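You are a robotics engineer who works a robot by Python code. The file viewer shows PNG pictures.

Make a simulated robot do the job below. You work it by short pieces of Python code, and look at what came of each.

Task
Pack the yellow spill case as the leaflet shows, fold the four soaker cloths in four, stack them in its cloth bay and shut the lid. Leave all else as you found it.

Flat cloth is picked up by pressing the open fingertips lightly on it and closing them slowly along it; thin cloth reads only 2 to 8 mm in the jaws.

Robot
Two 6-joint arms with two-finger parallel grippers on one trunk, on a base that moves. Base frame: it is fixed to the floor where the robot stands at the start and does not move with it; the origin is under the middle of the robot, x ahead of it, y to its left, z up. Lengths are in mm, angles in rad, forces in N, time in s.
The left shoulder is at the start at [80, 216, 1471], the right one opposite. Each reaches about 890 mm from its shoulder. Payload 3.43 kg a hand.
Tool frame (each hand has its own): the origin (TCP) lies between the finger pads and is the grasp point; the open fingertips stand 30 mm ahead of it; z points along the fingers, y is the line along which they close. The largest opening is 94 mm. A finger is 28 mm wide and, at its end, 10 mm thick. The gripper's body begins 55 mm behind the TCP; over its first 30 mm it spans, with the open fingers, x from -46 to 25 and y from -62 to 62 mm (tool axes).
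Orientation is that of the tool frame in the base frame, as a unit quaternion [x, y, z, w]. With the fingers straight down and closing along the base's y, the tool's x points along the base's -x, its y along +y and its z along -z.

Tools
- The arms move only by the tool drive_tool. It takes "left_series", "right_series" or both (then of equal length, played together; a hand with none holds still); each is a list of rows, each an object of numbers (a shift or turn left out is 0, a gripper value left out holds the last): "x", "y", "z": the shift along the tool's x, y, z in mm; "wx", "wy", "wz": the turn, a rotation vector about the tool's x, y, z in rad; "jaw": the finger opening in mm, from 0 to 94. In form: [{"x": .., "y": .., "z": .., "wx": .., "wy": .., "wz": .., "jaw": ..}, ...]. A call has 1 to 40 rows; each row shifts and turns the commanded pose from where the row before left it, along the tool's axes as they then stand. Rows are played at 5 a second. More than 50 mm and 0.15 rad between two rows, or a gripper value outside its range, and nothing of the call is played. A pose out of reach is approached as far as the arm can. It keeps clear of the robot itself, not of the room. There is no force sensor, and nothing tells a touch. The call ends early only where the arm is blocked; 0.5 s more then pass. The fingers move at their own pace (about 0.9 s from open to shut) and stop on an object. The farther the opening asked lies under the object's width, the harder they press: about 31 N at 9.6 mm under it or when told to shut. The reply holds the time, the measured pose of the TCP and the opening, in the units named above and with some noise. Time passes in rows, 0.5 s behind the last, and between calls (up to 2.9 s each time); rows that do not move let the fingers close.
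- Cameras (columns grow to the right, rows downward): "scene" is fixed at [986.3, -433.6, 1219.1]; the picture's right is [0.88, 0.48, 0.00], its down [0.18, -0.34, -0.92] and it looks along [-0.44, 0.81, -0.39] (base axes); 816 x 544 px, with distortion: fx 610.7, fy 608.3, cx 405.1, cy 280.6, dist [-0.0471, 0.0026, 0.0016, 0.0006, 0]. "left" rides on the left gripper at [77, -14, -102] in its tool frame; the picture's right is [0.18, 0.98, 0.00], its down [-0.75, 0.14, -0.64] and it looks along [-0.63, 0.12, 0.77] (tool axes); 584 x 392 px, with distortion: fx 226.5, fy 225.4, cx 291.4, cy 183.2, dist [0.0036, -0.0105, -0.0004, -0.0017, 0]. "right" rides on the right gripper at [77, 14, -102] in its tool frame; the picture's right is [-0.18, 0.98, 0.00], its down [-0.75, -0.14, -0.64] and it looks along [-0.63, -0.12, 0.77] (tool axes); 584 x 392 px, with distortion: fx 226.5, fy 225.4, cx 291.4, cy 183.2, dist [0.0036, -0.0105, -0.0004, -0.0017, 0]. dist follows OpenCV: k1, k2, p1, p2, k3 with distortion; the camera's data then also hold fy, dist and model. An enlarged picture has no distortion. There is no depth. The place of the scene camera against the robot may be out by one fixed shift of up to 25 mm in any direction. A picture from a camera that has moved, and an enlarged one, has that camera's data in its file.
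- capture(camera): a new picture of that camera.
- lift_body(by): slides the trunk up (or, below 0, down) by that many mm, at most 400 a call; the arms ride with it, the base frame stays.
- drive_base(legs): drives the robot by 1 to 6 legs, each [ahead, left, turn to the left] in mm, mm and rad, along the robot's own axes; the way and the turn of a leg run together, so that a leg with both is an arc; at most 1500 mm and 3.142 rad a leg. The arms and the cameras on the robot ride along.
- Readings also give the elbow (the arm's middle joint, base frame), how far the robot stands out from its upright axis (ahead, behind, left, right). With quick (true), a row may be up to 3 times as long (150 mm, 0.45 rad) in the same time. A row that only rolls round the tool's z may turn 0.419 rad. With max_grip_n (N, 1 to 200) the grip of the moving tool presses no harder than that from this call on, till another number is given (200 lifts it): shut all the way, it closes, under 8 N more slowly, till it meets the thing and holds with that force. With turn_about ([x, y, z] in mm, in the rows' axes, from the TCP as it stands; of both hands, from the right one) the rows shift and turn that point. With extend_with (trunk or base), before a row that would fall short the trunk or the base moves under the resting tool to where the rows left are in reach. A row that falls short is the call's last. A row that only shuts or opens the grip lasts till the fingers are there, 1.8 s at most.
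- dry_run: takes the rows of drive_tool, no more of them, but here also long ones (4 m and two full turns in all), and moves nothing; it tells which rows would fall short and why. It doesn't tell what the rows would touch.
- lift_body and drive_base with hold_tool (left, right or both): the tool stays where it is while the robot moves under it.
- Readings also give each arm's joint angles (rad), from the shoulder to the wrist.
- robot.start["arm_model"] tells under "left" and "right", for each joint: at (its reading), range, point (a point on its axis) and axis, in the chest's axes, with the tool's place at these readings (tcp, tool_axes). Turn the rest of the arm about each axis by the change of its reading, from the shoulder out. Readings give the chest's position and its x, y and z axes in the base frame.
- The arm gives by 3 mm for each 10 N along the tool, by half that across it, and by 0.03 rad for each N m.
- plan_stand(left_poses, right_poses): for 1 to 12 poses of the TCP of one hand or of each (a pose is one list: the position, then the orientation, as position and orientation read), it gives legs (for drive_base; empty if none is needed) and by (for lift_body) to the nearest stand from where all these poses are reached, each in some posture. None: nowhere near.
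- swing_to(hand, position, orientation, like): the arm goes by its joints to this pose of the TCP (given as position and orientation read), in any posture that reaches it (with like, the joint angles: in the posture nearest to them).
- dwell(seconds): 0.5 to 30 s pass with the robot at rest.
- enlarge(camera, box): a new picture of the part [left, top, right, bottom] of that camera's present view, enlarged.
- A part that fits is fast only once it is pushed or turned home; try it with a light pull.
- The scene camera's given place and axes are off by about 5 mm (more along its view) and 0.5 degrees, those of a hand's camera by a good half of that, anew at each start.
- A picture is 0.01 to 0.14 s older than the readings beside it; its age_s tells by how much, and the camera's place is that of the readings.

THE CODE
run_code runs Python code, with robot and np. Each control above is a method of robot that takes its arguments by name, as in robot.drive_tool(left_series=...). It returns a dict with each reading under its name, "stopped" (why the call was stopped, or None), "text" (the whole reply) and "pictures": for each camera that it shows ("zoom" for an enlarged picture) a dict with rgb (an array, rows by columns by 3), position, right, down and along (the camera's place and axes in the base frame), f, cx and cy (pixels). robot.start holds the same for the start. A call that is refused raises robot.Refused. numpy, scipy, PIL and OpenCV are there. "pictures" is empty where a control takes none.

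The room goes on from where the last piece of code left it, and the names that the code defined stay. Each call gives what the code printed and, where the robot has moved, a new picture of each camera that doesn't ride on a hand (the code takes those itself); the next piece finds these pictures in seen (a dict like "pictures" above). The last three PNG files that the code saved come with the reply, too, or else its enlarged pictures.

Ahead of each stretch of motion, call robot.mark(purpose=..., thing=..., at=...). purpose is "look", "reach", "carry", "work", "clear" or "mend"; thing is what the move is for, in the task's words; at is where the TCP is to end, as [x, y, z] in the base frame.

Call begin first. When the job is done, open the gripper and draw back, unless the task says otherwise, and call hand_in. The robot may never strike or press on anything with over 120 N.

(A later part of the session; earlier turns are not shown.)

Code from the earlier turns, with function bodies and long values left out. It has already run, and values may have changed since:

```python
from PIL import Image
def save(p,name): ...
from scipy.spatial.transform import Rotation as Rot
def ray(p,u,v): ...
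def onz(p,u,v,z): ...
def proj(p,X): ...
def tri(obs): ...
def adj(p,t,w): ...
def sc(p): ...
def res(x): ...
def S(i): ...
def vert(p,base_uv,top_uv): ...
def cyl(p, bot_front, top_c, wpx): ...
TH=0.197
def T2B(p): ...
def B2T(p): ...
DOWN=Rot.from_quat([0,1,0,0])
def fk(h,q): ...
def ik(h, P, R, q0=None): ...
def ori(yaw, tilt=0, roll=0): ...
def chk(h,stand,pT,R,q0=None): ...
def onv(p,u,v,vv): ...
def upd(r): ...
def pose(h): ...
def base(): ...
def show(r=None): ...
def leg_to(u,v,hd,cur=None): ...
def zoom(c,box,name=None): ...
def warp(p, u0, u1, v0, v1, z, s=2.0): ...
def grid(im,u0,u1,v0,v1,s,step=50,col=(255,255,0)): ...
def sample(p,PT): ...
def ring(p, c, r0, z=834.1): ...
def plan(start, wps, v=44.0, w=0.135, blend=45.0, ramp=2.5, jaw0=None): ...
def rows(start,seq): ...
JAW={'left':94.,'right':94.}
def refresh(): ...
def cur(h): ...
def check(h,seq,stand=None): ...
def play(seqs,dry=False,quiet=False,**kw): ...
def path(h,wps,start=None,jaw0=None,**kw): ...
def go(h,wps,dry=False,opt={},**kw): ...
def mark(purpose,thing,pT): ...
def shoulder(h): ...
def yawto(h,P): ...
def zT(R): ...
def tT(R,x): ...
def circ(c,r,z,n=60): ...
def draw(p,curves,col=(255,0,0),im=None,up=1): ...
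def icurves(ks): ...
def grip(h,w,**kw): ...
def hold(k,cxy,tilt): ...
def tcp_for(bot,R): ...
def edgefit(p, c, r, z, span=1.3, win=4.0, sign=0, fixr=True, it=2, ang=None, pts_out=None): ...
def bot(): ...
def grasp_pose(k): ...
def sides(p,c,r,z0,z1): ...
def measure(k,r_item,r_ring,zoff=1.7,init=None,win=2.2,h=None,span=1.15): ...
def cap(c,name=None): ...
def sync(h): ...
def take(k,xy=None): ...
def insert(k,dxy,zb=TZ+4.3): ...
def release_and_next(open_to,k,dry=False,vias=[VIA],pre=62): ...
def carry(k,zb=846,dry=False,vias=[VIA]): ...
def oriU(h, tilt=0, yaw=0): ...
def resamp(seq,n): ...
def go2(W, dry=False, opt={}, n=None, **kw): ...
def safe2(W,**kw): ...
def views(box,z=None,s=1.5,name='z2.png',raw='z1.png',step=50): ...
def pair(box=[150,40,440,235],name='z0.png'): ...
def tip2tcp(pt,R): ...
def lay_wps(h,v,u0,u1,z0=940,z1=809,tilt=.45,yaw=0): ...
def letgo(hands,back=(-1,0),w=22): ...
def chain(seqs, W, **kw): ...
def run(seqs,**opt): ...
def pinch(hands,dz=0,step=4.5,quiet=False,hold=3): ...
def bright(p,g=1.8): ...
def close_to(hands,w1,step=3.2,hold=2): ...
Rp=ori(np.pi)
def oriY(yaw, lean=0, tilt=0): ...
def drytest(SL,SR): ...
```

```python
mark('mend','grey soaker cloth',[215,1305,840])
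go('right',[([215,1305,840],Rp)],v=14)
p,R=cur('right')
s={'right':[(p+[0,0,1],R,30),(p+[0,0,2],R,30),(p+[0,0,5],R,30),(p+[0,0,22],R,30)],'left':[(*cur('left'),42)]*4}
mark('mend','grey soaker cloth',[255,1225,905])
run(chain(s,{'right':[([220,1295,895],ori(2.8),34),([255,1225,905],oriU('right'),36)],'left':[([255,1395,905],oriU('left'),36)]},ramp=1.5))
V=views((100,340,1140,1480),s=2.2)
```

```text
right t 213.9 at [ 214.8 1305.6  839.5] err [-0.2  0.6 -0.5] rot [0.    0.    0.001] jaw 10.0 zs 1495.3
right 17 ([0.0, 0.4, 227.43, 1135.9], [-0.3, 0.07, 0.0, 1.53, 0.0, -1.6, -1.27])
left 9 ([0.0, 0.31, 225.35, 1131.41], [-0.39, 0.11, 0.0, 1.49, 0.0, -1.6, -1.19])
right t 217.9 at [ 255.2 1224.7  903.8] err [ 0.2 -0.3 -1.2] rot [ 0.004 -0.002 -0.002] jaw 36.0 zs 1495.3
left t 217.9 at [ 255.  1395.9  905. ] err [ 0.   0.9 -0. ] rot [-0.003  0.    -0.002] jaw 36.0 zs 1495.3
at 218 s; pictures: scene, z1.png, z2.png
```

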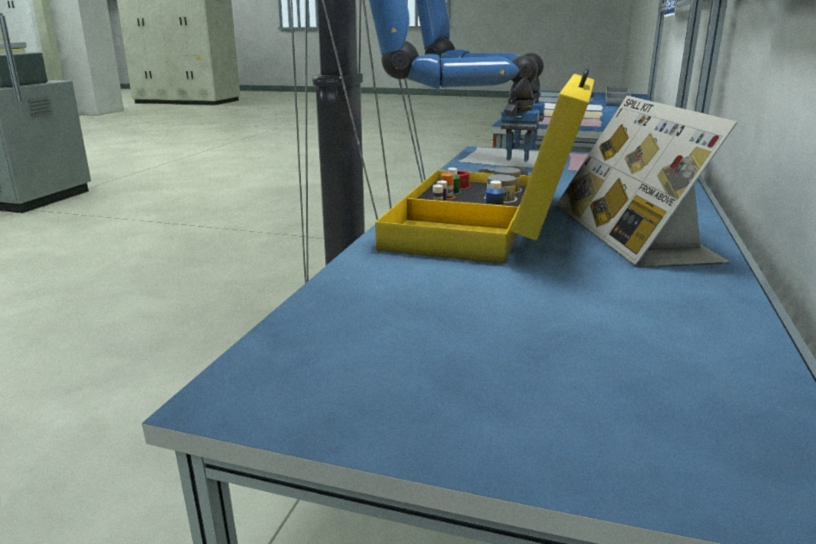

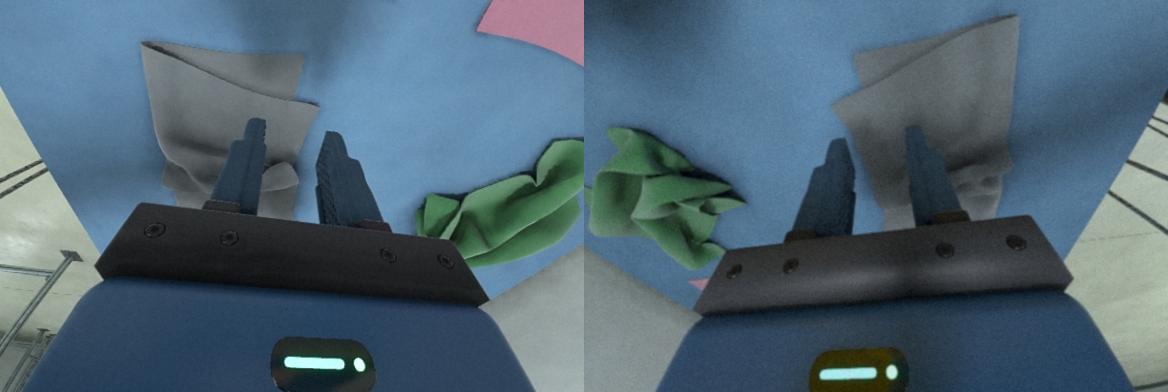

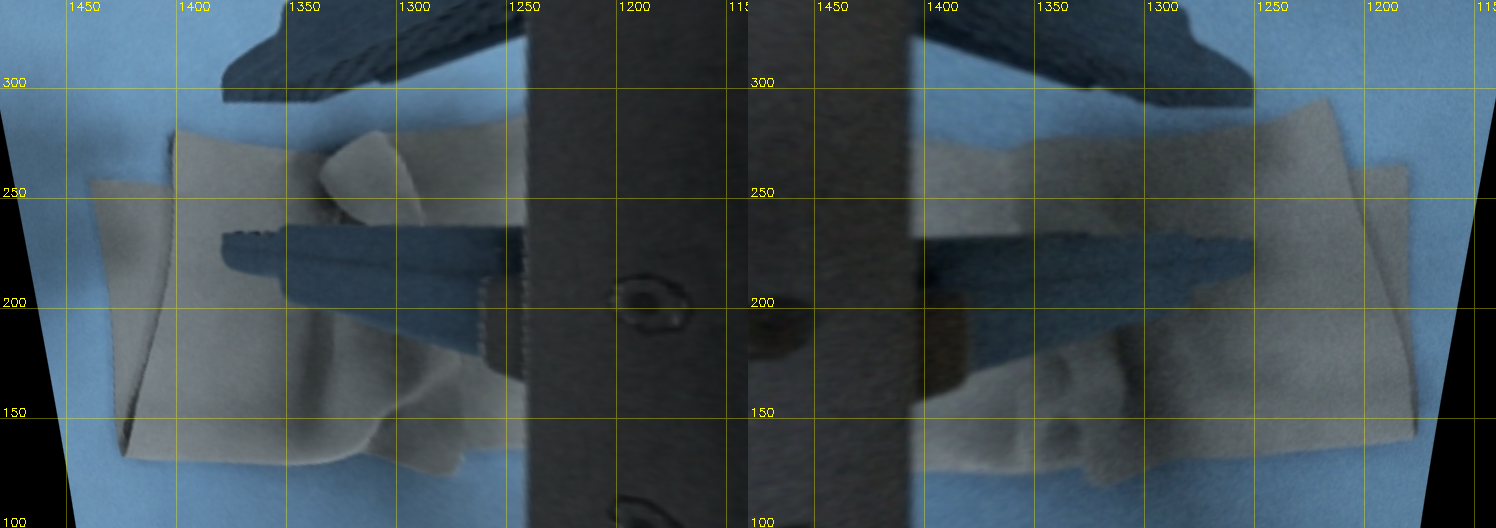

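```python
for h in('left','right'): sync(h)
mark('mend','grey soaker cloth',[277,1237,830])
R0_=ori(0)
safe2({'left':[([268,1378,865],R0_,36),([269,1378,830],R0_,36)],'right':[([277,1237,865],R0_,36),([277,1237,830],R0_,36)]},v=22,blend=10)
pinch(['left','right'],step=3.6)
pair()
```

```text
left 16 ([0.0, 0.41, 239.68, 1139.06], [-0.41, 0.22, 0.0, 1.1, 0.0, -1.32, 0.41])
right 16 ([0.0, 0.41, 241.78, 1136.63], [-0.31, 0.2, 0.0, 1.13, 0.0, -1.33, 0.31])
left t 221.5 at [ 269.2 1377.7  832.5] err [ 0.2 -0.3  2.5] rot [0.002 0.004 0.003] jaw 36.0 zs 1495.5
right t 221.5 at [ 276.7 1237.7  832.2] err [-0.3  0.7  2.2] rot [-0.002 -0.002  0.001] jaw 36.0 zs 1495.5
left t 227.4 at [ 269.6 1377.2  832.6] err [ 0.6 -0.8  2.1] rot [ 0.002 -0.002 -0.001] jaw 2.4 zs 1495.3
right t 227.4 at [ 277.1 1237.7  832.4] err [0.1 0.7 1.9] rot [ 0.     0.002 -0.003] jaw 2.4 zs 1495.3
at 227 s; pictures: scene, z0.png
```

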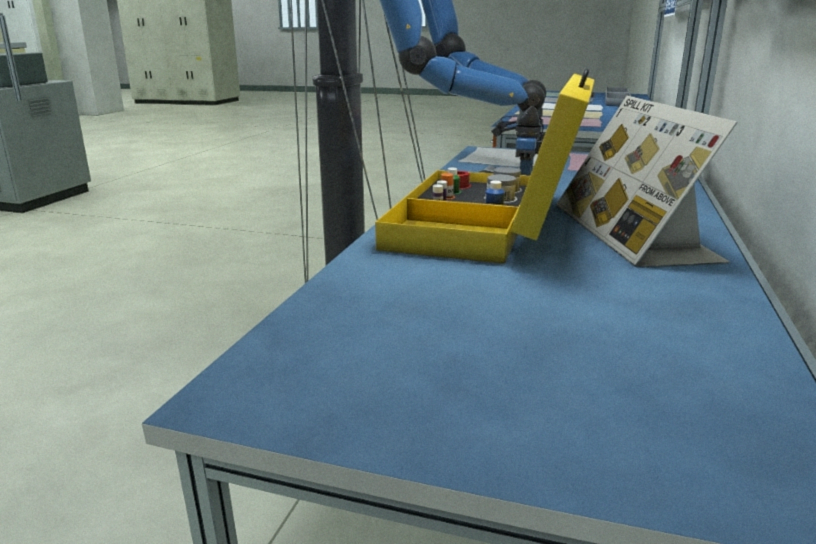

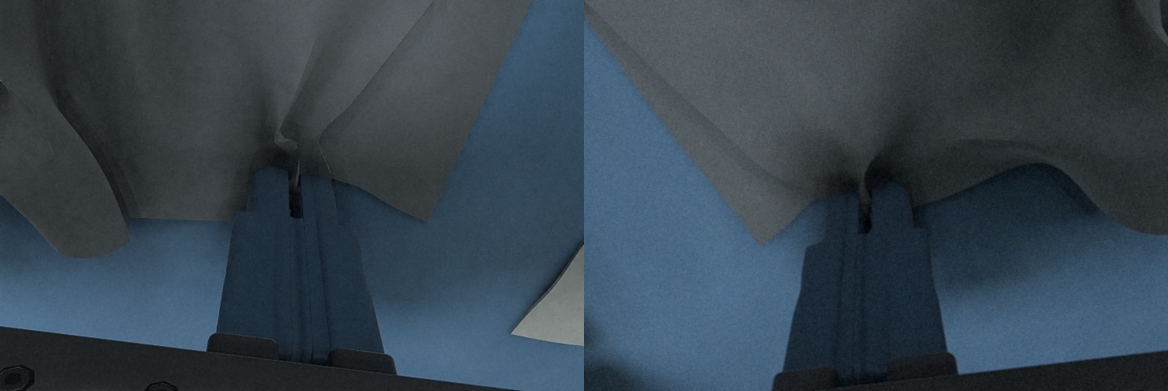

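```python
mark('mend','grey soaker cloth',[70,1210,1095])
W={}
for h,sg in(('left',1),('right',-1)):
    W[h]=[(tip2tcp([250,1308+sg*95,880],ori(0,.2)),ori(0,.2)),(tip2tcp([190,1310+sg*99,1000],ori(0,.42)),ori(0,.42)),(tip2tcp([95,1310+sg*99,1078],ori(0,.5)),ori(0,.5))]
safe2(W,v=32,blend=50)
V=[cap('left'),cap('right')];Image.fromarray(np.hstack([p['rgb'] for p in V])).save('z0.png')
save(zoom('scene',[390,20,600,200]),'z1.png')
```

```text
left 14 ([0.64, 0.0, 229.39, 1131.26], [-0.97, -0.46, 0.0, 2.57, -0.42, -1.78, 0.81])
right 14 ([15.77, 0.0, 229.98, 1131.29], [-0.84, -0.54, 0.0, 2.57, -0.38, -1.67, 0.74])
left hand would fall short: row 14 (row 14: joint 3 at its end (1 is at the shoulder); short by 3.0 mm and 0.0 rad; no clear posture reaches the last pose from here; it does with the base -71.0 mm ahead and 71.0 to the left; it does with the tool turned by [-0.384, 0.297, -0.175] rad about the base axes; with extend_with the robot looks for a place from which the rows are in reach)
right hand would fall short: row 13, 14 (row 13: joint 3 at its end (1 is at the shoulder); short by 17.0 mm and 0.017 rad; no clear posture reaches the last pose from here; it does with the base -100.0 mm ahead and 0.0 to the left; it does with the tool turned by [-0.227, -0.052, -0.122] rad about the base axes; with extend_with the robot looks for a place from which the rows are in reach)
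Traceback (most recent call last):
  File "code68", line 6, in <module>
    safe2(W,v=32,blend=50)
    ~~~~~^^^^^^^^^^^^^^^^^
  File "code44", line 20, in safe2
    if not ok: print(d['text']);raise RuntimeError('not in reach')
                                ^^^^^^^^^^^^^^^^^^^^^^^^^^^^^^^^^^
RuntimeError: not in reach
at 227 s; pictures: scene
```

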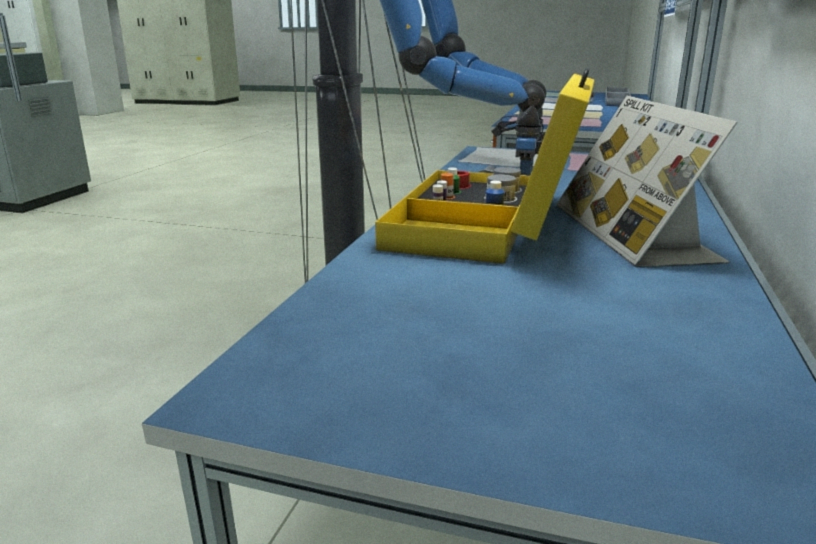

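```python
mark('mend','grey soaker cloth',[125,1215,1100])
W={}
for h,sg in(('left',1),('right',-1)):
    W[h]=[(tip2tcp([255,1310+sg*95,880],ori(0,.2)),ori(0,.2)),(tip2tcp([210,1315+sg*99,1000],ori(0,.38)),ori(0,.38)),(tip2tcp([138,1318+sg*99,1075],ori(0,.42)),ori(0,.42))]
safe2(W,v=32,blend=50)
V=[cap('left'),cap('right')];Image.fromarray(np.hstack([p['rgb'] for p in V])).save('z0.png')
save(zoom('scene',[390,20,600,200]),'z1.png')
```

```text
left 13 ([0.0, 0.06, 229.35, 1131.34], [-0.69, -0.34, 0.0, 2.51, -0.27, -1.83, 0.57])
right 13 ([0.0, 0.03, 229.94, 1131.16], [-0.61, -0.38, 0.0, 2.53, -0.24, -1.8, 0.52])
left t 230.5 at [ 126.9 1417.7 1102.3] err [ 1.2  0.7 -0.1] rot [-0.001  0.005  0.001] jaw 2.4 zs 1495.3
right t 230.5 at [ 126.3 1219.2 1102.4] err [0.5 0.2 0. ] rot [0.003 0.009 0.002] jaw 2.4 zs 1495.3
at 232 s; pictures: scene, z0.png, z1.png
```

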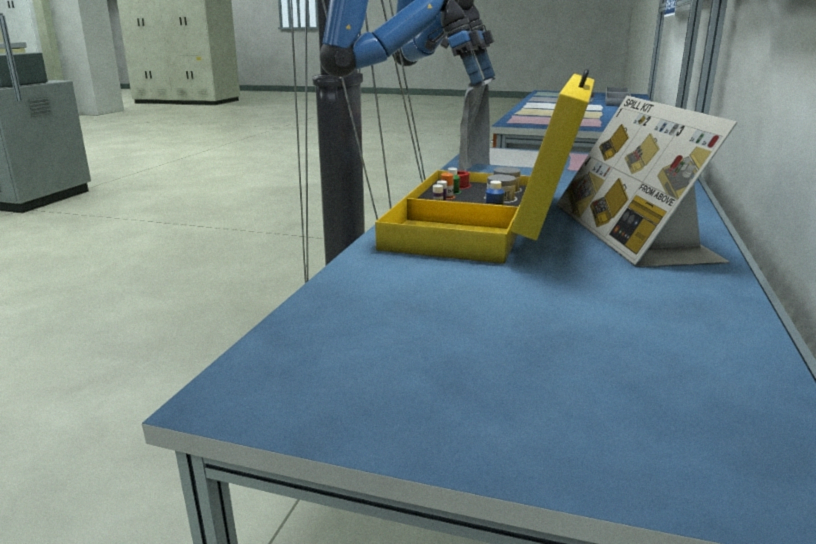

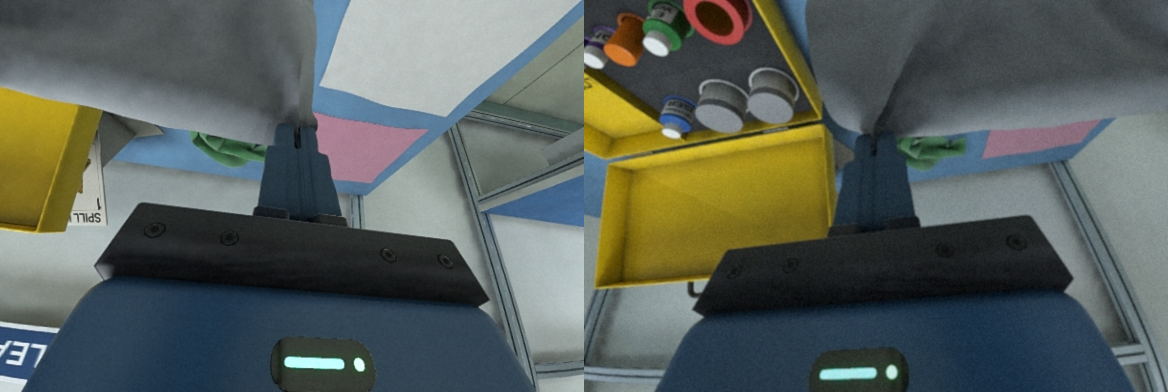

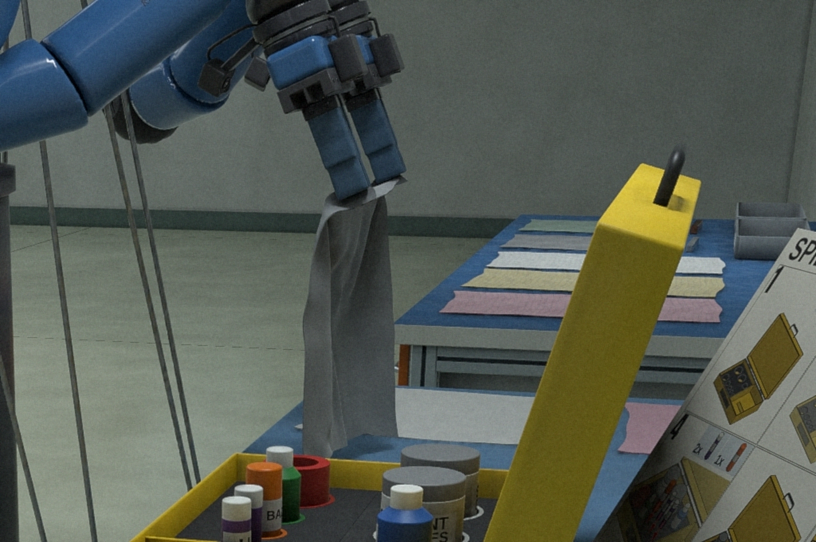

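```python
mark('mend','grey soaker cloth',[395,1219,838])
W={}
for h,sg in(('left',1),('right',-1)):
    v=1318+sg*100
    W[h]=[(tip2tcp([143,v,1052],ori(0,.4)),ori(0,.4)),(tip2tcp([270,v,935],ori(0,.25)),ori(0,.25)),(tip2tcp([388,v,815],ori(0,.16)),ori(0,.16)),(tip2tcp([402,v,808],ori(0,.16)),ori(0,.16))]
safe2(W,v=28,blend=30)
V=views((80,480,1120,1500),s=1.6)
```

```text
left 17 ([0.0, 0.07, 229.71, 1131.34], [-0.26, 0.52, 0.0, 0.64, -0.05, -1.01, 0.28])
right 17 ([0.0, 0.05, 230.09, 1131.18], [-0.22, 0.5, 0.0, 0.69, -0.04, -1.03, 0.24])
left t 236.5 at [ 396.8 1418.3  837.6] err [-0.5  0.3 -0. ] rot [-0.004 -0.003  0.004] jaw 2.4 zs 1495.3
right t 236.5 at [ 397.2 1218.7  838.4] err [0.  0.7 0.8] rot [-0.002 -0.001  0.006] jaw 2.4 zs 1495.3
at 237 s; pictures: scene, z1.png, z2.png
```

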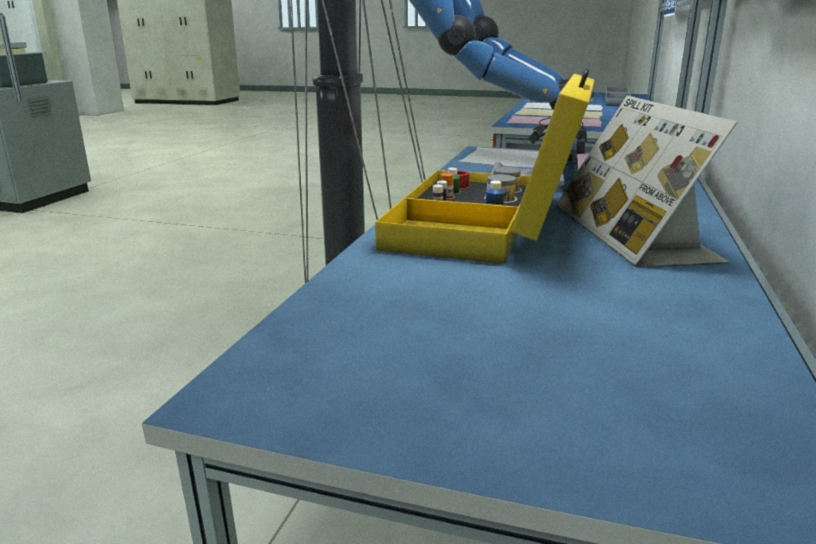

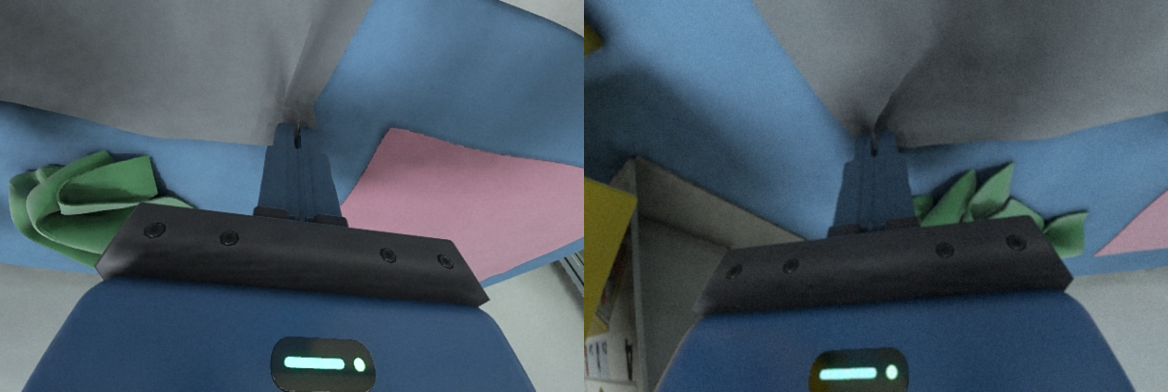

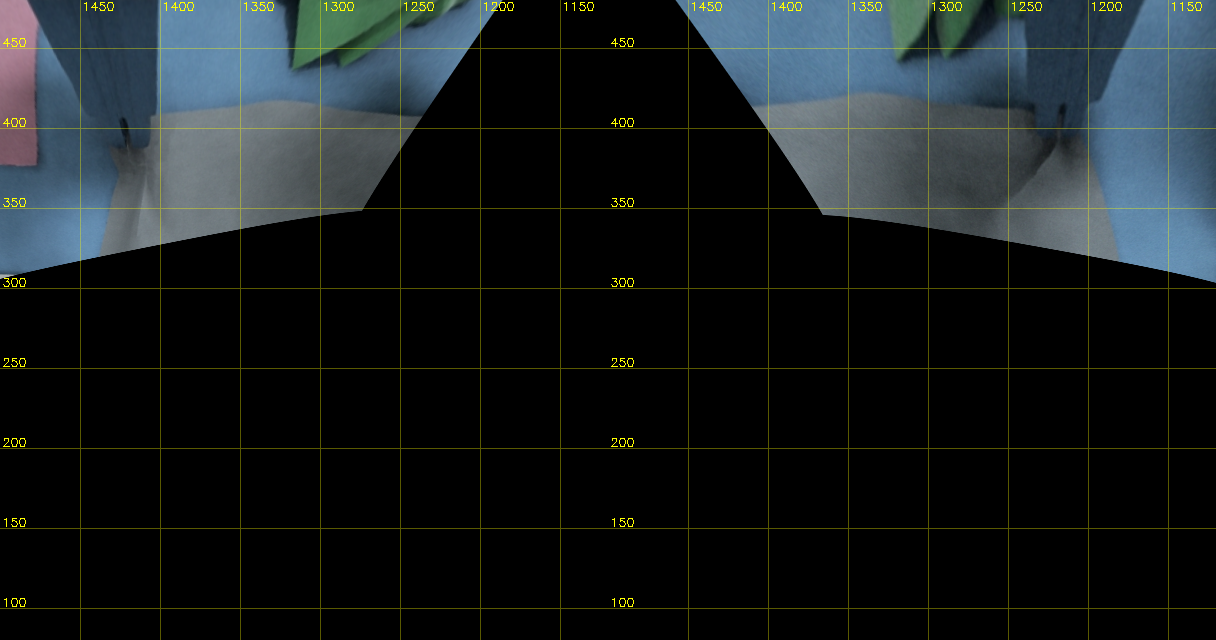

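```python
LEAN=.22
def oriA(rot=0,tilt=0,yaw=0): return oriY(np.pi/2-rot+yaw,LEAN,tilt)
def oriB(tilt=0,yaw=0): return oriY(np.pi/2+yaw,LEAN,tilt)
def tp(pt,R,*j): return (tip2tcp(pt,R),R)+tuple(j)
s={}
for h,sg in(('left',1),('right',-1)):
    v=1318+sg*100;R=ori(0,.16)
    s[h]=[tp([402,v,803.2],R,0)]+[tp([402,v+sg*(w-2)/2,803.2],R,w) for w in(8,14,20,26,32,38)]+[tp([402,v+sg*18,803.3],R,38),tp([402,v+sg*18,803.5],R,38),tp([400,v+sg*18,822],R,38)]
mark('reach','grey soaker cloth',[272,1200,930])
run(chain(s,{'left':[tp([370,1425,880],ori(.3,.1),40),tp([272,1374,905],oriA(),42)],'right':[tp([370,1200,880],ori(.3,.1),40),tp([272,1200,905],oriB(),42)]},ramp=1.5))
V=views((80,480,1120,1500),s=1.6)
```

```text
left 24 ([0.0, 0.27, 241.35, 1152.27], [-0.52, 0.24, 0.0, 1.39, -0.19, -1.74, 2.07])
right 24 ([0.0, 0.35, 253.96, 1136.82], [-0.1, 0.07, 0.0, 1.6, 0.22, -1.66, -1.45])
left t 242.3 at [ 272.3 1368.1  934.4] err [0.3 0.6 0.1] rot [-0.002  0.003  0.001] jaw 41.6 zs 1495.3
right t 242.3 at [ 272.3 1193.9  934.6] err [0.3 0.4 0.3] rot [-0.002  0.002  0.004] jaw 41.6 zs 1495.3
at 242 s; pictures: scene, z1.png, z2.png
```

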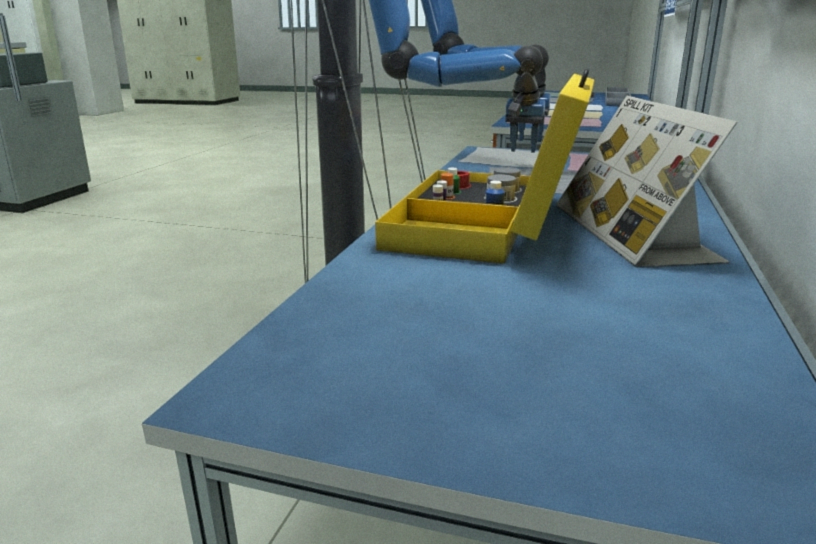

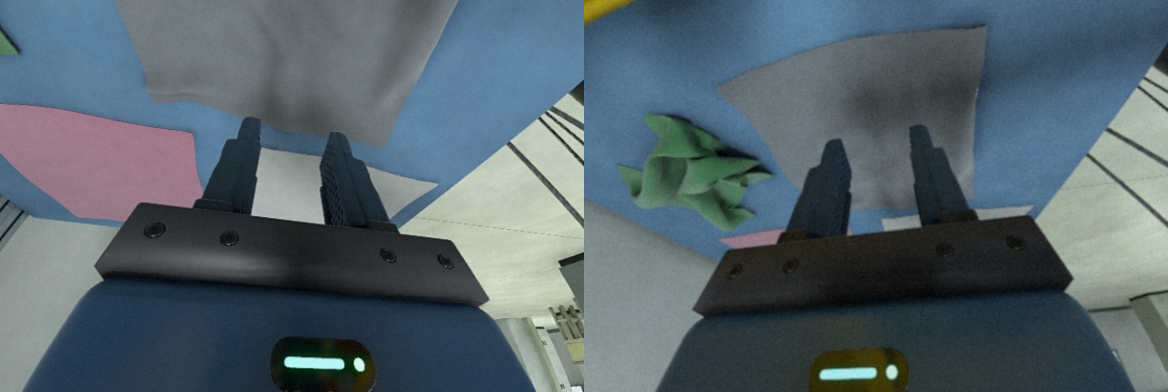

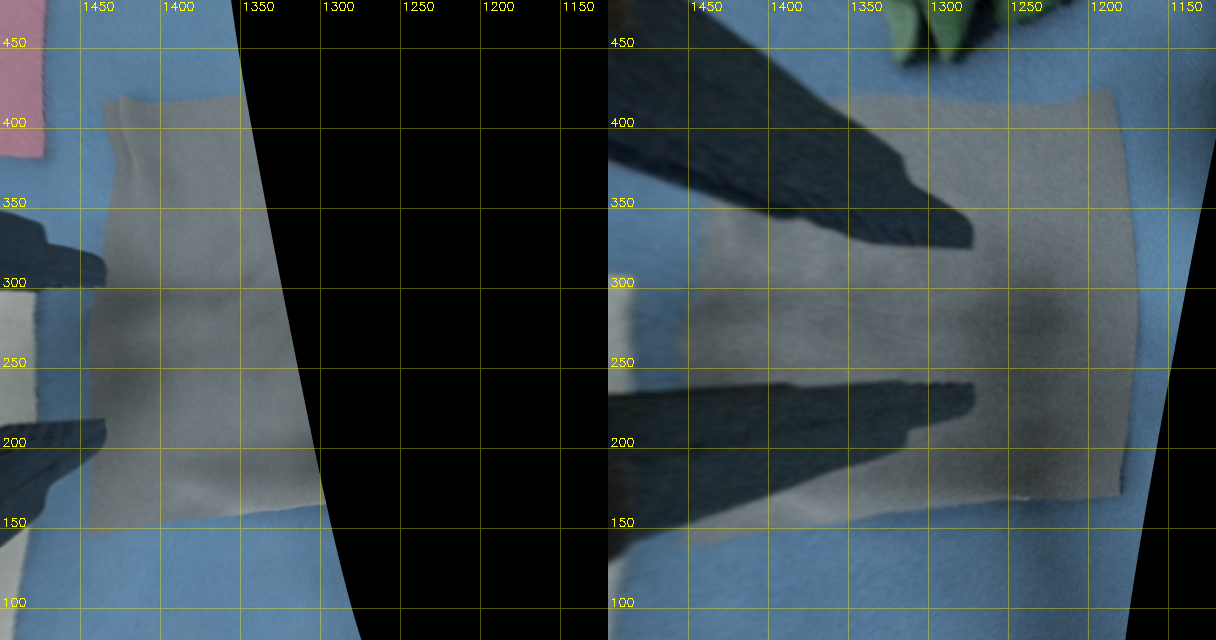

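```python
for h in('left','right'): sync(h)
mark('reach','grey soaker cloth',[279,1186,832])
safe2({'left':[tp([278,1362,825],oriA(),42),tp([278,1362,802.7],oriA(),42)],'right':[tp([279,1192.5,825],oriB(),42),tp([279,1192.5,802.7],oriB(),42)]},v=28,blend=8)
mark('work','grey soaker cloth',[279,1186,832])
pinch(['left','right'],step=3.6)
pair([130,0,454,218])
```

```text
left 7 ([0.0, 0.28, 241.76, 1152.52], [-0.54, 0.36, 0.0, 0.88, -0.19, -1.36, 2.16])
right 7 ([0.0, 0.36, 254.35, 1136.99], [-0.08, 0.15, 0.0, 1.19, 0.23, -1.32, -1.55])
left t 244.2 at [ 278.  1355.1  833.7] err [ 0.  -0.4  1.7] rot [-0.003  0.001  0.001] jaw 41.6 zs 1495.4
right t 244.2 at [ 279.  1186.2  833.8] err [-0.   0.3  1.8] rot [ 0.002 -0.002 -0.002] jaw 41.6 zs 1495.4
left t 269.9 at [ 278.1 1354.8  833.6] err [ 0.1 -0.7  1. ] rot [-0.001 -0.005  0.001] jaw 10.4 zs 1495.3
right t 269.9 at [ 279.3 1186.1  833.7] err [0.3 0.1 1.1] rot [ 0.    -0.003 -0.005] jaw 2.4 zs 1495.3
at 270 s; pictures: scene, z0.png
```

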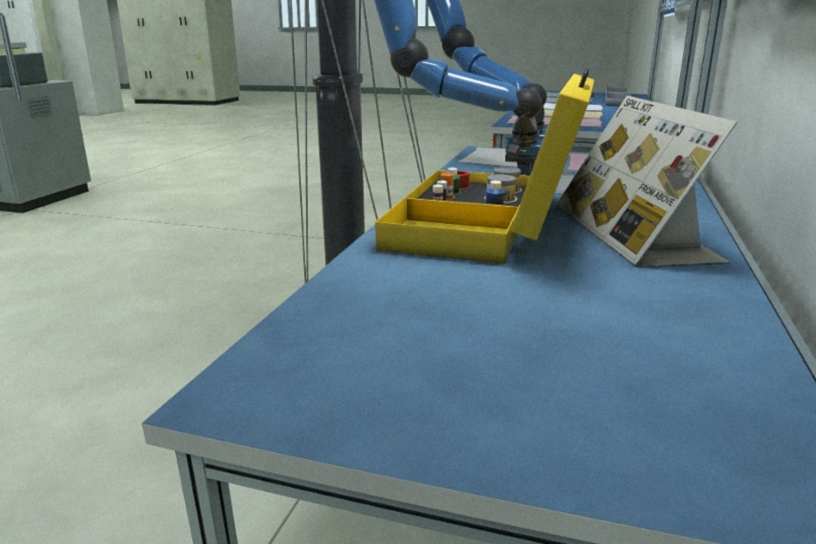

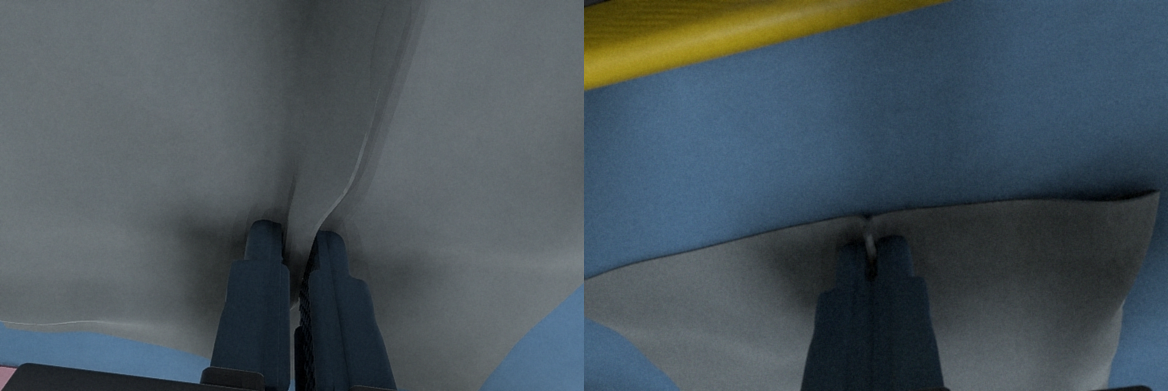

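```python
def pinch(hands,dz=0,step=3.6,quiet=False,hold=4):
    seqs={}
    for h in hands:
        p,R=cur(h);w=JAW[h];p=p+[0,0,-dz]
        n=int(np.ceil(w/step));ws=list(np.linspace(w,0,n+1))[1:]+[0]*hold
        seqs[h]=[(p+[0,0,.15*((i+1)%2)],R,x) for i,x in enumerate(ws)]
    return play(seqs,quiet=quiet)
mark('work','grey soaker cloth',[240,1200,1005])
safe2({'left':[tp([275,1364,880],oriA()),tp([240,1377,975],oriA())],'right':[tp([276,1192,880],oriB()),tp([240,1204,975],oriB())]},v=28,blend=40)
pair([100,0,484,258])
save(zoom('scene',[450,80,570,190]),'z1.png')
```

```text
left 9 ([0.0, 0.02, 231.33, 1144.89], [-0.56, 0.17, 0.0, 1.7, -0.2, -1.98, 2.05])
right 9 ([0.0, 0.13, 243.07, 1133.51], [-0.12, 0.01, 0.0, 1.9, 0.23, -1.88, -1.38])
left t 272.2 at [ 239.6 1370.2 1003.7] err [-0.4 -0.3 -0.6] rot [ 0.002 -0.002 -0.   ] jaw 10.4 zs 1495.3
right t 272.2 at [ 240.1 1197.8 1003.9] err [ 0.1  0.3 -0.4] rot [ 0.    -0.003 -0.005] jaw 2.4 zs 1495.3
at 274 s; pictures: scene, z0.png, z1.png
```

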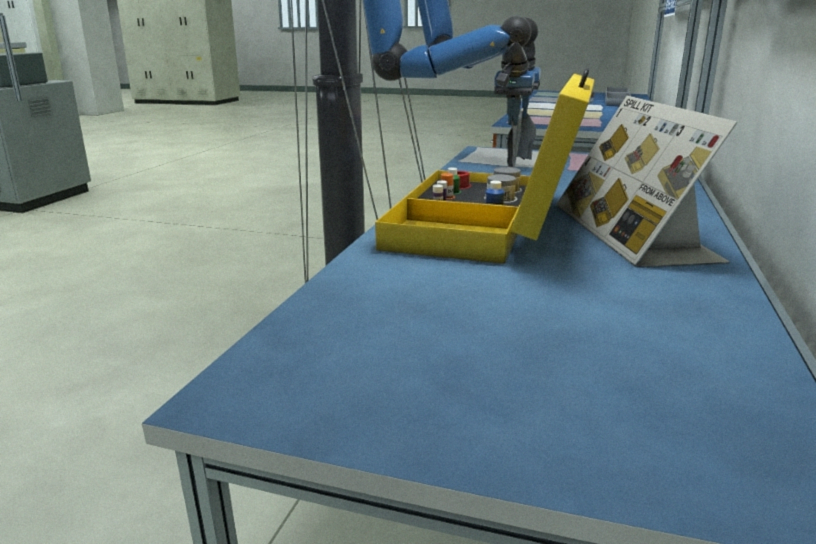

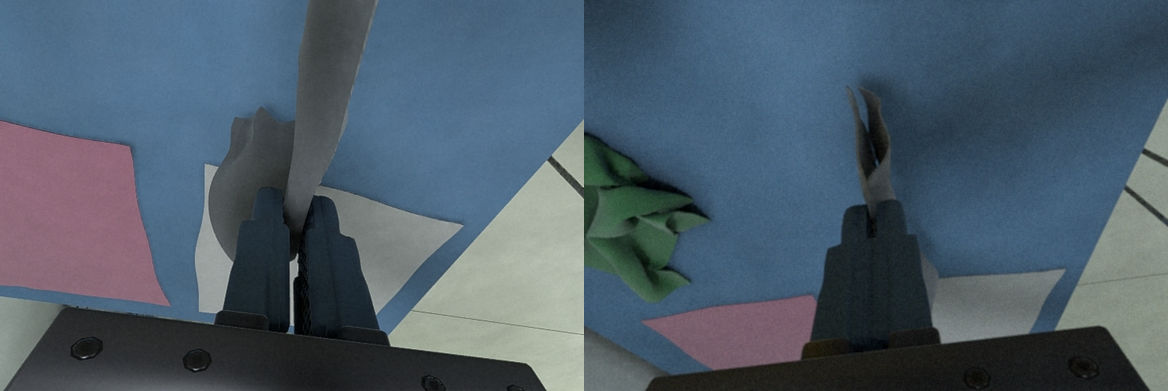

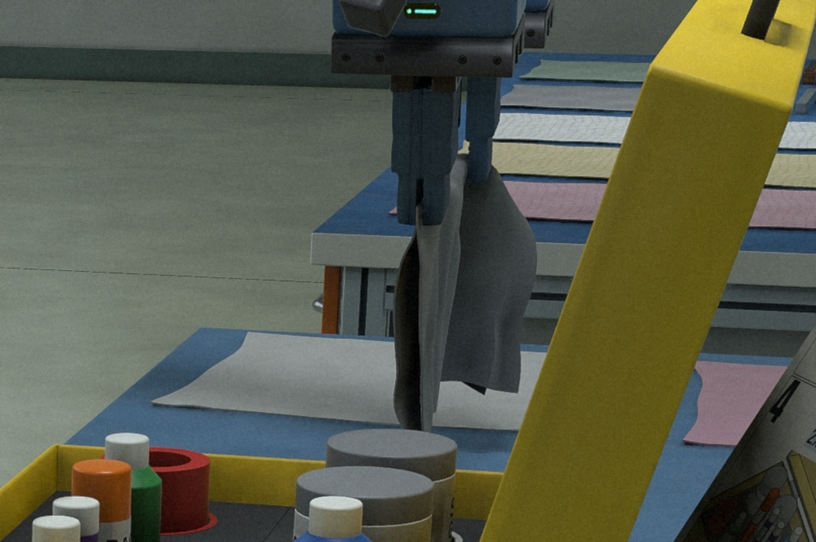

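```python
mark('work','grey soaker cloth',[115,1200,836])
W={'left':[tp([262,1377,940],oriA()),tp([205,1377,880],oriA(tilt=.18)),tp([135,1377,816],oriA(tilt=.42)),tp([112,1377,812],oriA(tilt=.42))],
   'right':[tp([262,1204,940],oriB()),tp([205,1204,880],oriB(tilt=.18)),tp([135,1204,816],oriB(tilt=.42)),tp([112,1204,812],oriB(tilt=.42))]}
safe2(W,v=22,blend=25)
V=views((40,340,1130,1500),s=1.8)
```

```text
left 14 ([0.0, 0.04, 221.51, 1131.28], [-1.04, -0.23, 0.0, 1.56, -0.48, -1.34, 2.77])
right 14 ([0.0, 0.14, 225.19, 1131.16], [-0.31, -0.53, 0.0, 1.75, 0.12, -0.76, -1.38])
left t 277.5 at [  99.5 1370.4  838. ] err [-0.6 -0.  -0.7] rot [ 0.001 -0.004  0.001] jaw 10.0 zs 1495.3
right t 277.5 at [ 100.1 1198.2  838. ] err [-0.   0.7 -0.7] rot [0.006 0.001 0.001] jaw 2.4 zs 1495.3
at 278 s; pictures: scene, z1.png, z2.png
```

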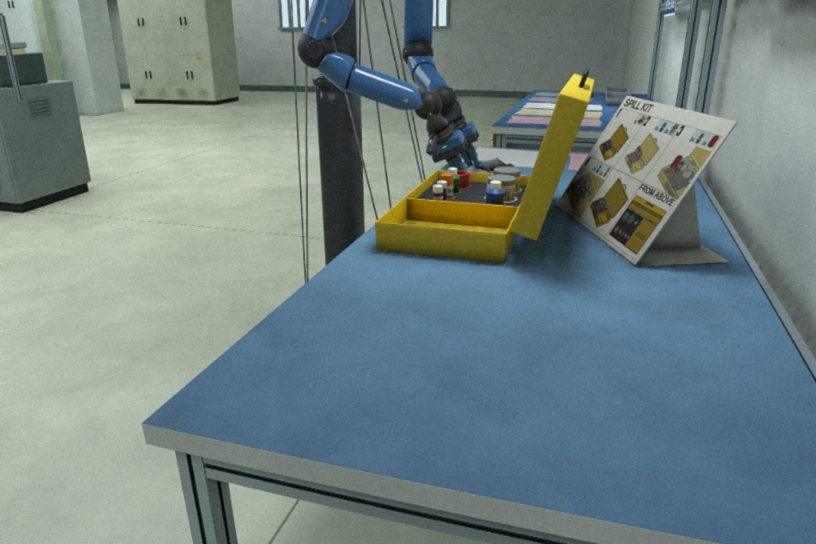

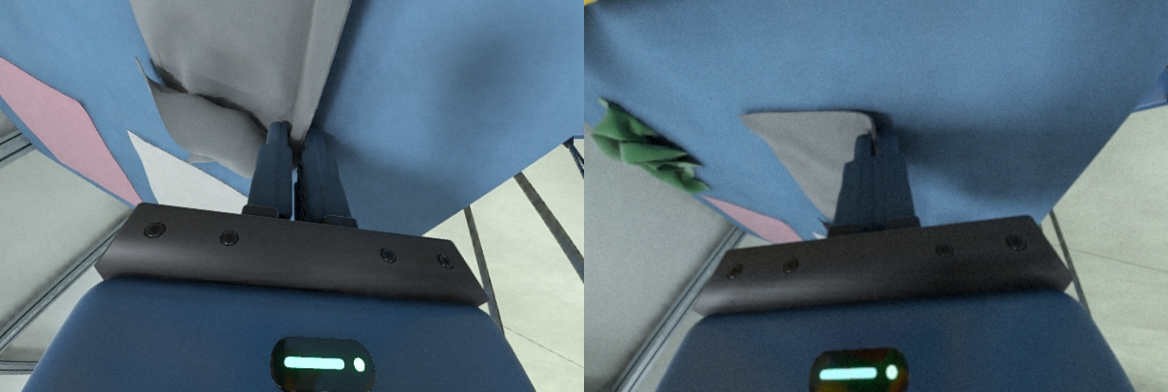

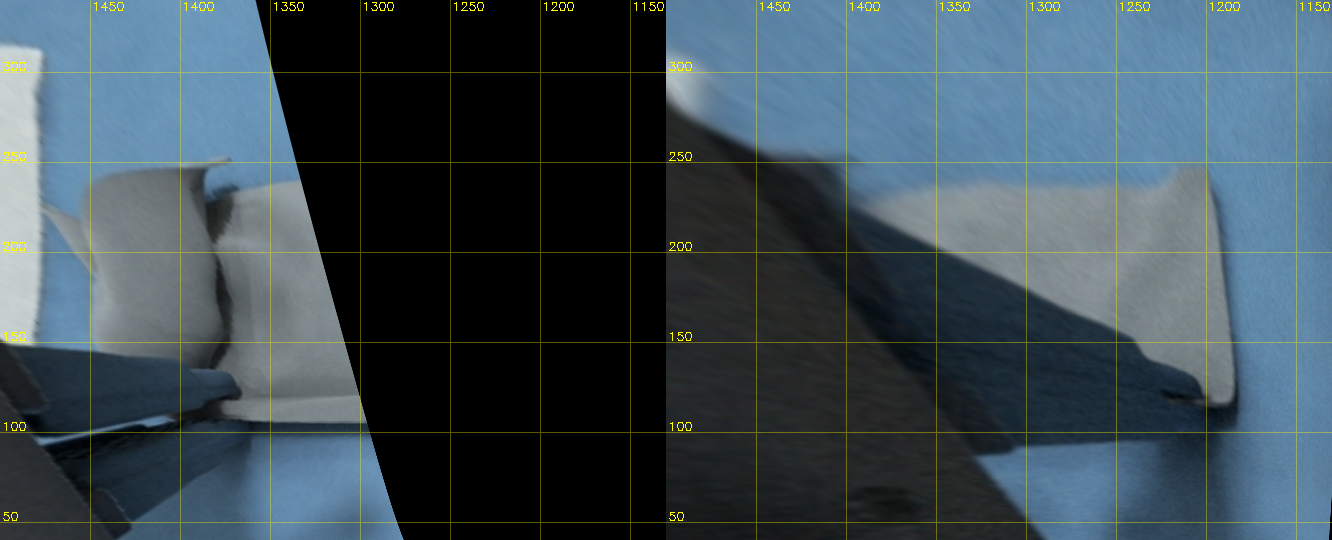

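```python
mark('mend','grey soaker cloth',[165,1420,925])
s=letgo(['left'],w=26)
run(chain(s,{'left':[([110,1385,915],oriY(1.0,0.1,0.1),26),([165,1400,930],ori(0),26)]},ramp=1.5))
V=views((40,340,1250,1520),s=2.2)
Image.fromarray(bright(zoom('left',[170,10,410,170]),1.5)).save('z0.png')
```

```text
left 20 ([0.0, 0.17, 231.36, 1131.39], [-0.48, -0.13, 0.0, 1.83, 0.0, -1.7, 0.48])
left hand would fall short: row 5, 6 (row 5: the arm would meet the robot's body; short by 15.0 mm and 0.0 rad; another posture of the arm reaches the last pose; with extend_with the robot looks for a place from which the rows are in reach)
Traceback (most recent call last):
  File "code75", line 4, in <module>
    run(chain(s,{'left':[([110,1385,915],oriY(1.0,0.1,0.1),26),([165,1400,930],ori(0),26)]},ramp=1.5))
    ~~~^^^^^^^^^^^^^^^^^^^^^^^^^^^^^^^^^^^^^^^^^^^^^^^^^^^^^^^^^^^^^^^^^^^^^^^^^^^^^^^^^^^^^^^^^^^^^^^
  File "code49", line 16, in run
    if not d['text'].startswith('every'): print(d['text']);raise RuntimeError('not in reach')
                                                           ^^^^^^^^^^^^^^^^^^^^^^^^^^^^^^^^^^
RuntimeError: not in reach
at 278 s; pictures: scene
```

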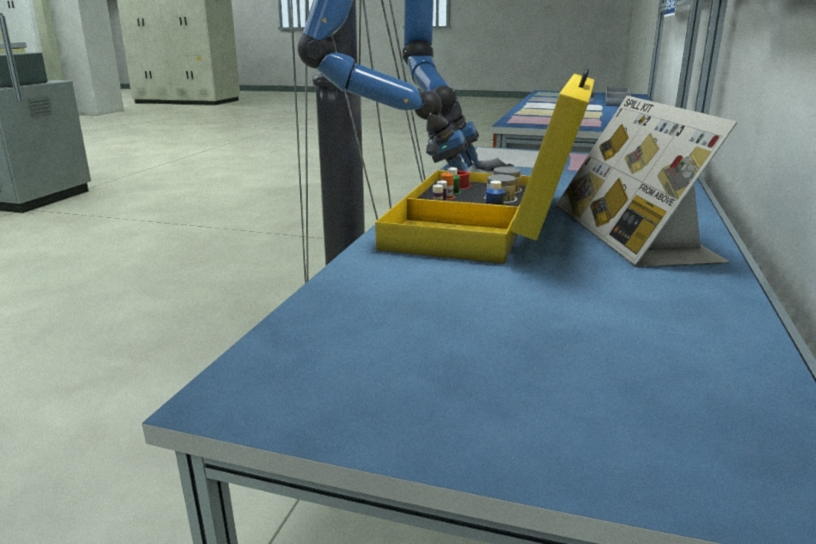

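```python
s={'left':[tp([112,1377,814],oriA(tilt=.42),26),tp([111,1377,816],oriA(tilt=.40),26),tp([108,1377,818],oriA(tilt=.36),26),tp([100,1377,826],oriA(tilt=.28),26),tp([96,1377,845],oriA(tilt=.2),26)]}
run(chain(s,{'left':[([115,1385,915],oriY(1.0,0.05,0.05),26),([165,1400,925],ori(0),26)]},ramp=1.5))
V=views((40,340,1250,1520),s=2.2)
Image.fromarray(bright(zoom('left',[170,10,410,170]),1.5)).save('z0.png')
```

```text
left 19 ([0.0, 0.23, 231.36, 1131.39], [-0.48, -0.13, 0.0, 1.81, 0.0, -1.68, 0.48])
left t 281.7 at [ 164.9 1399.5  924.1] err [-0.1 -0.5 -0.9] rot [-0.002  0.    -0.001] jaw 26.0 zs 1495.3
at 282 s; pictures: scene, z1.png, z2.png, z0.png
```

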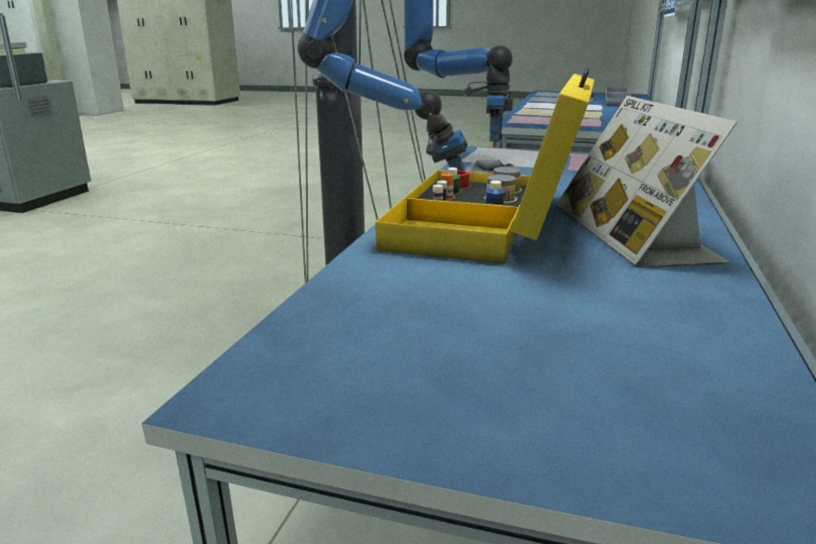

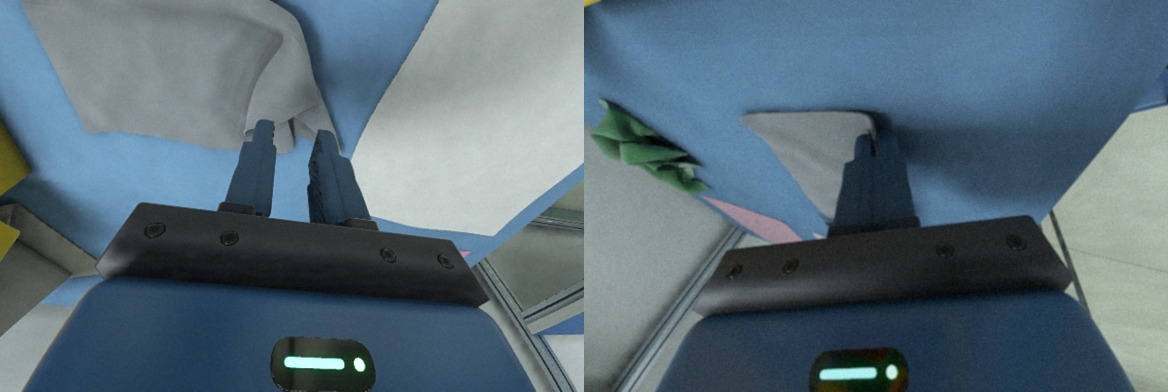

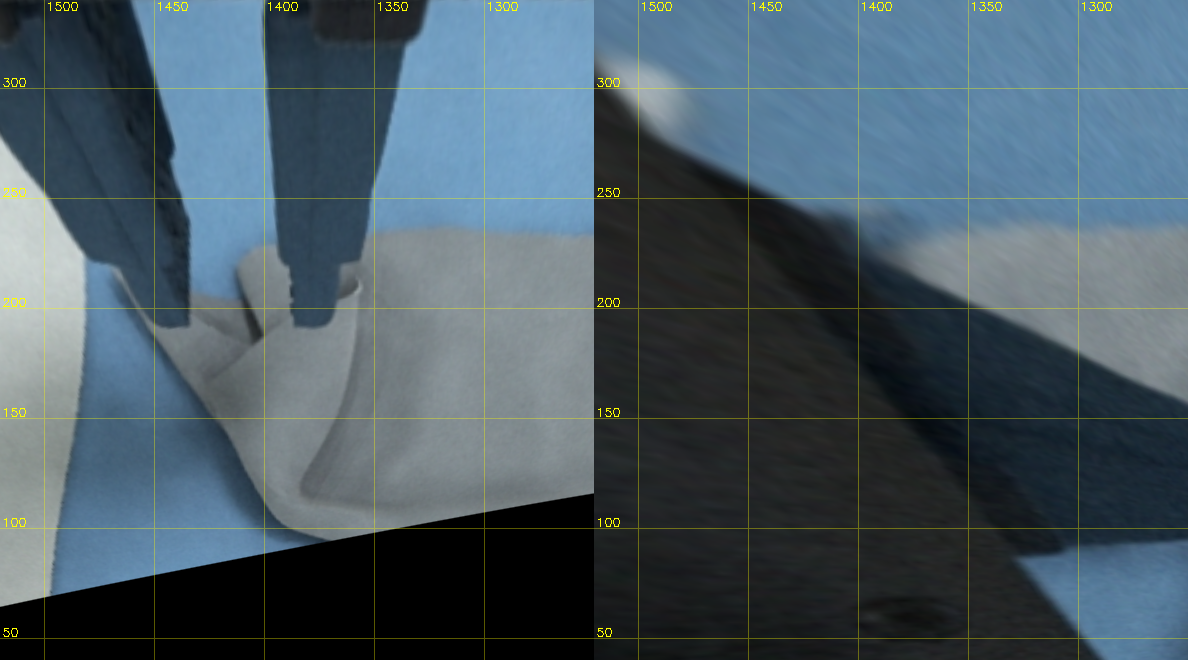

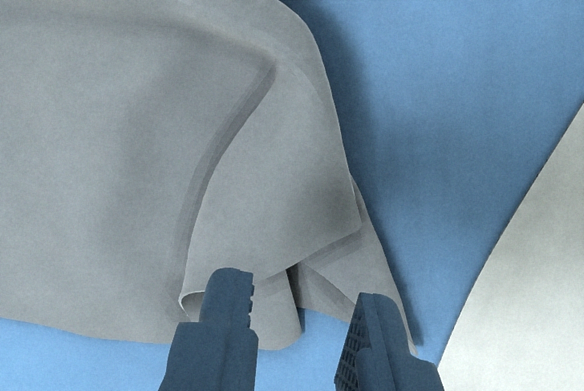

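```python
sync('left');mark('mend','grey soaker cloth',[104,1460,831])
go('left',[([160,1417,860],ori(.49),0),([160,1417,831],ori(.49),0)],v=25,blend=10)
piv=np.array([98,1390.]);a0=np.arctan2(27,62);W=[]
for f in np.linspace(0,1,7)[1:]:
    a=a0+f*(1.5-a0);r=67.6+3*f
    W.append(([piv[0]+r*np.cos(a),piv[1]+r*np.sin(a),831],ori(.49+f*1.0)))
go('left',W,v=9,w=.1,blend=5,ramp=1.5)
V=views((40,340,1250,1520),s=2.2)
```

```text
left t 283.7 at [ 160.3 1417.2  833.8] err [0.3 0.2 2.8] rot [ 0.003 -0.004 -0.002] jaw 0.0 zs 1495.4
left t 286.6 at [ 104.2 1460.5  832.6] err [1.2 0.  1.6] rot [-0.002 -0.004 -0.   ] jaw 0.0 zs 1495.3
at 287 s; pictures: scene, z1.png, z2.png
```

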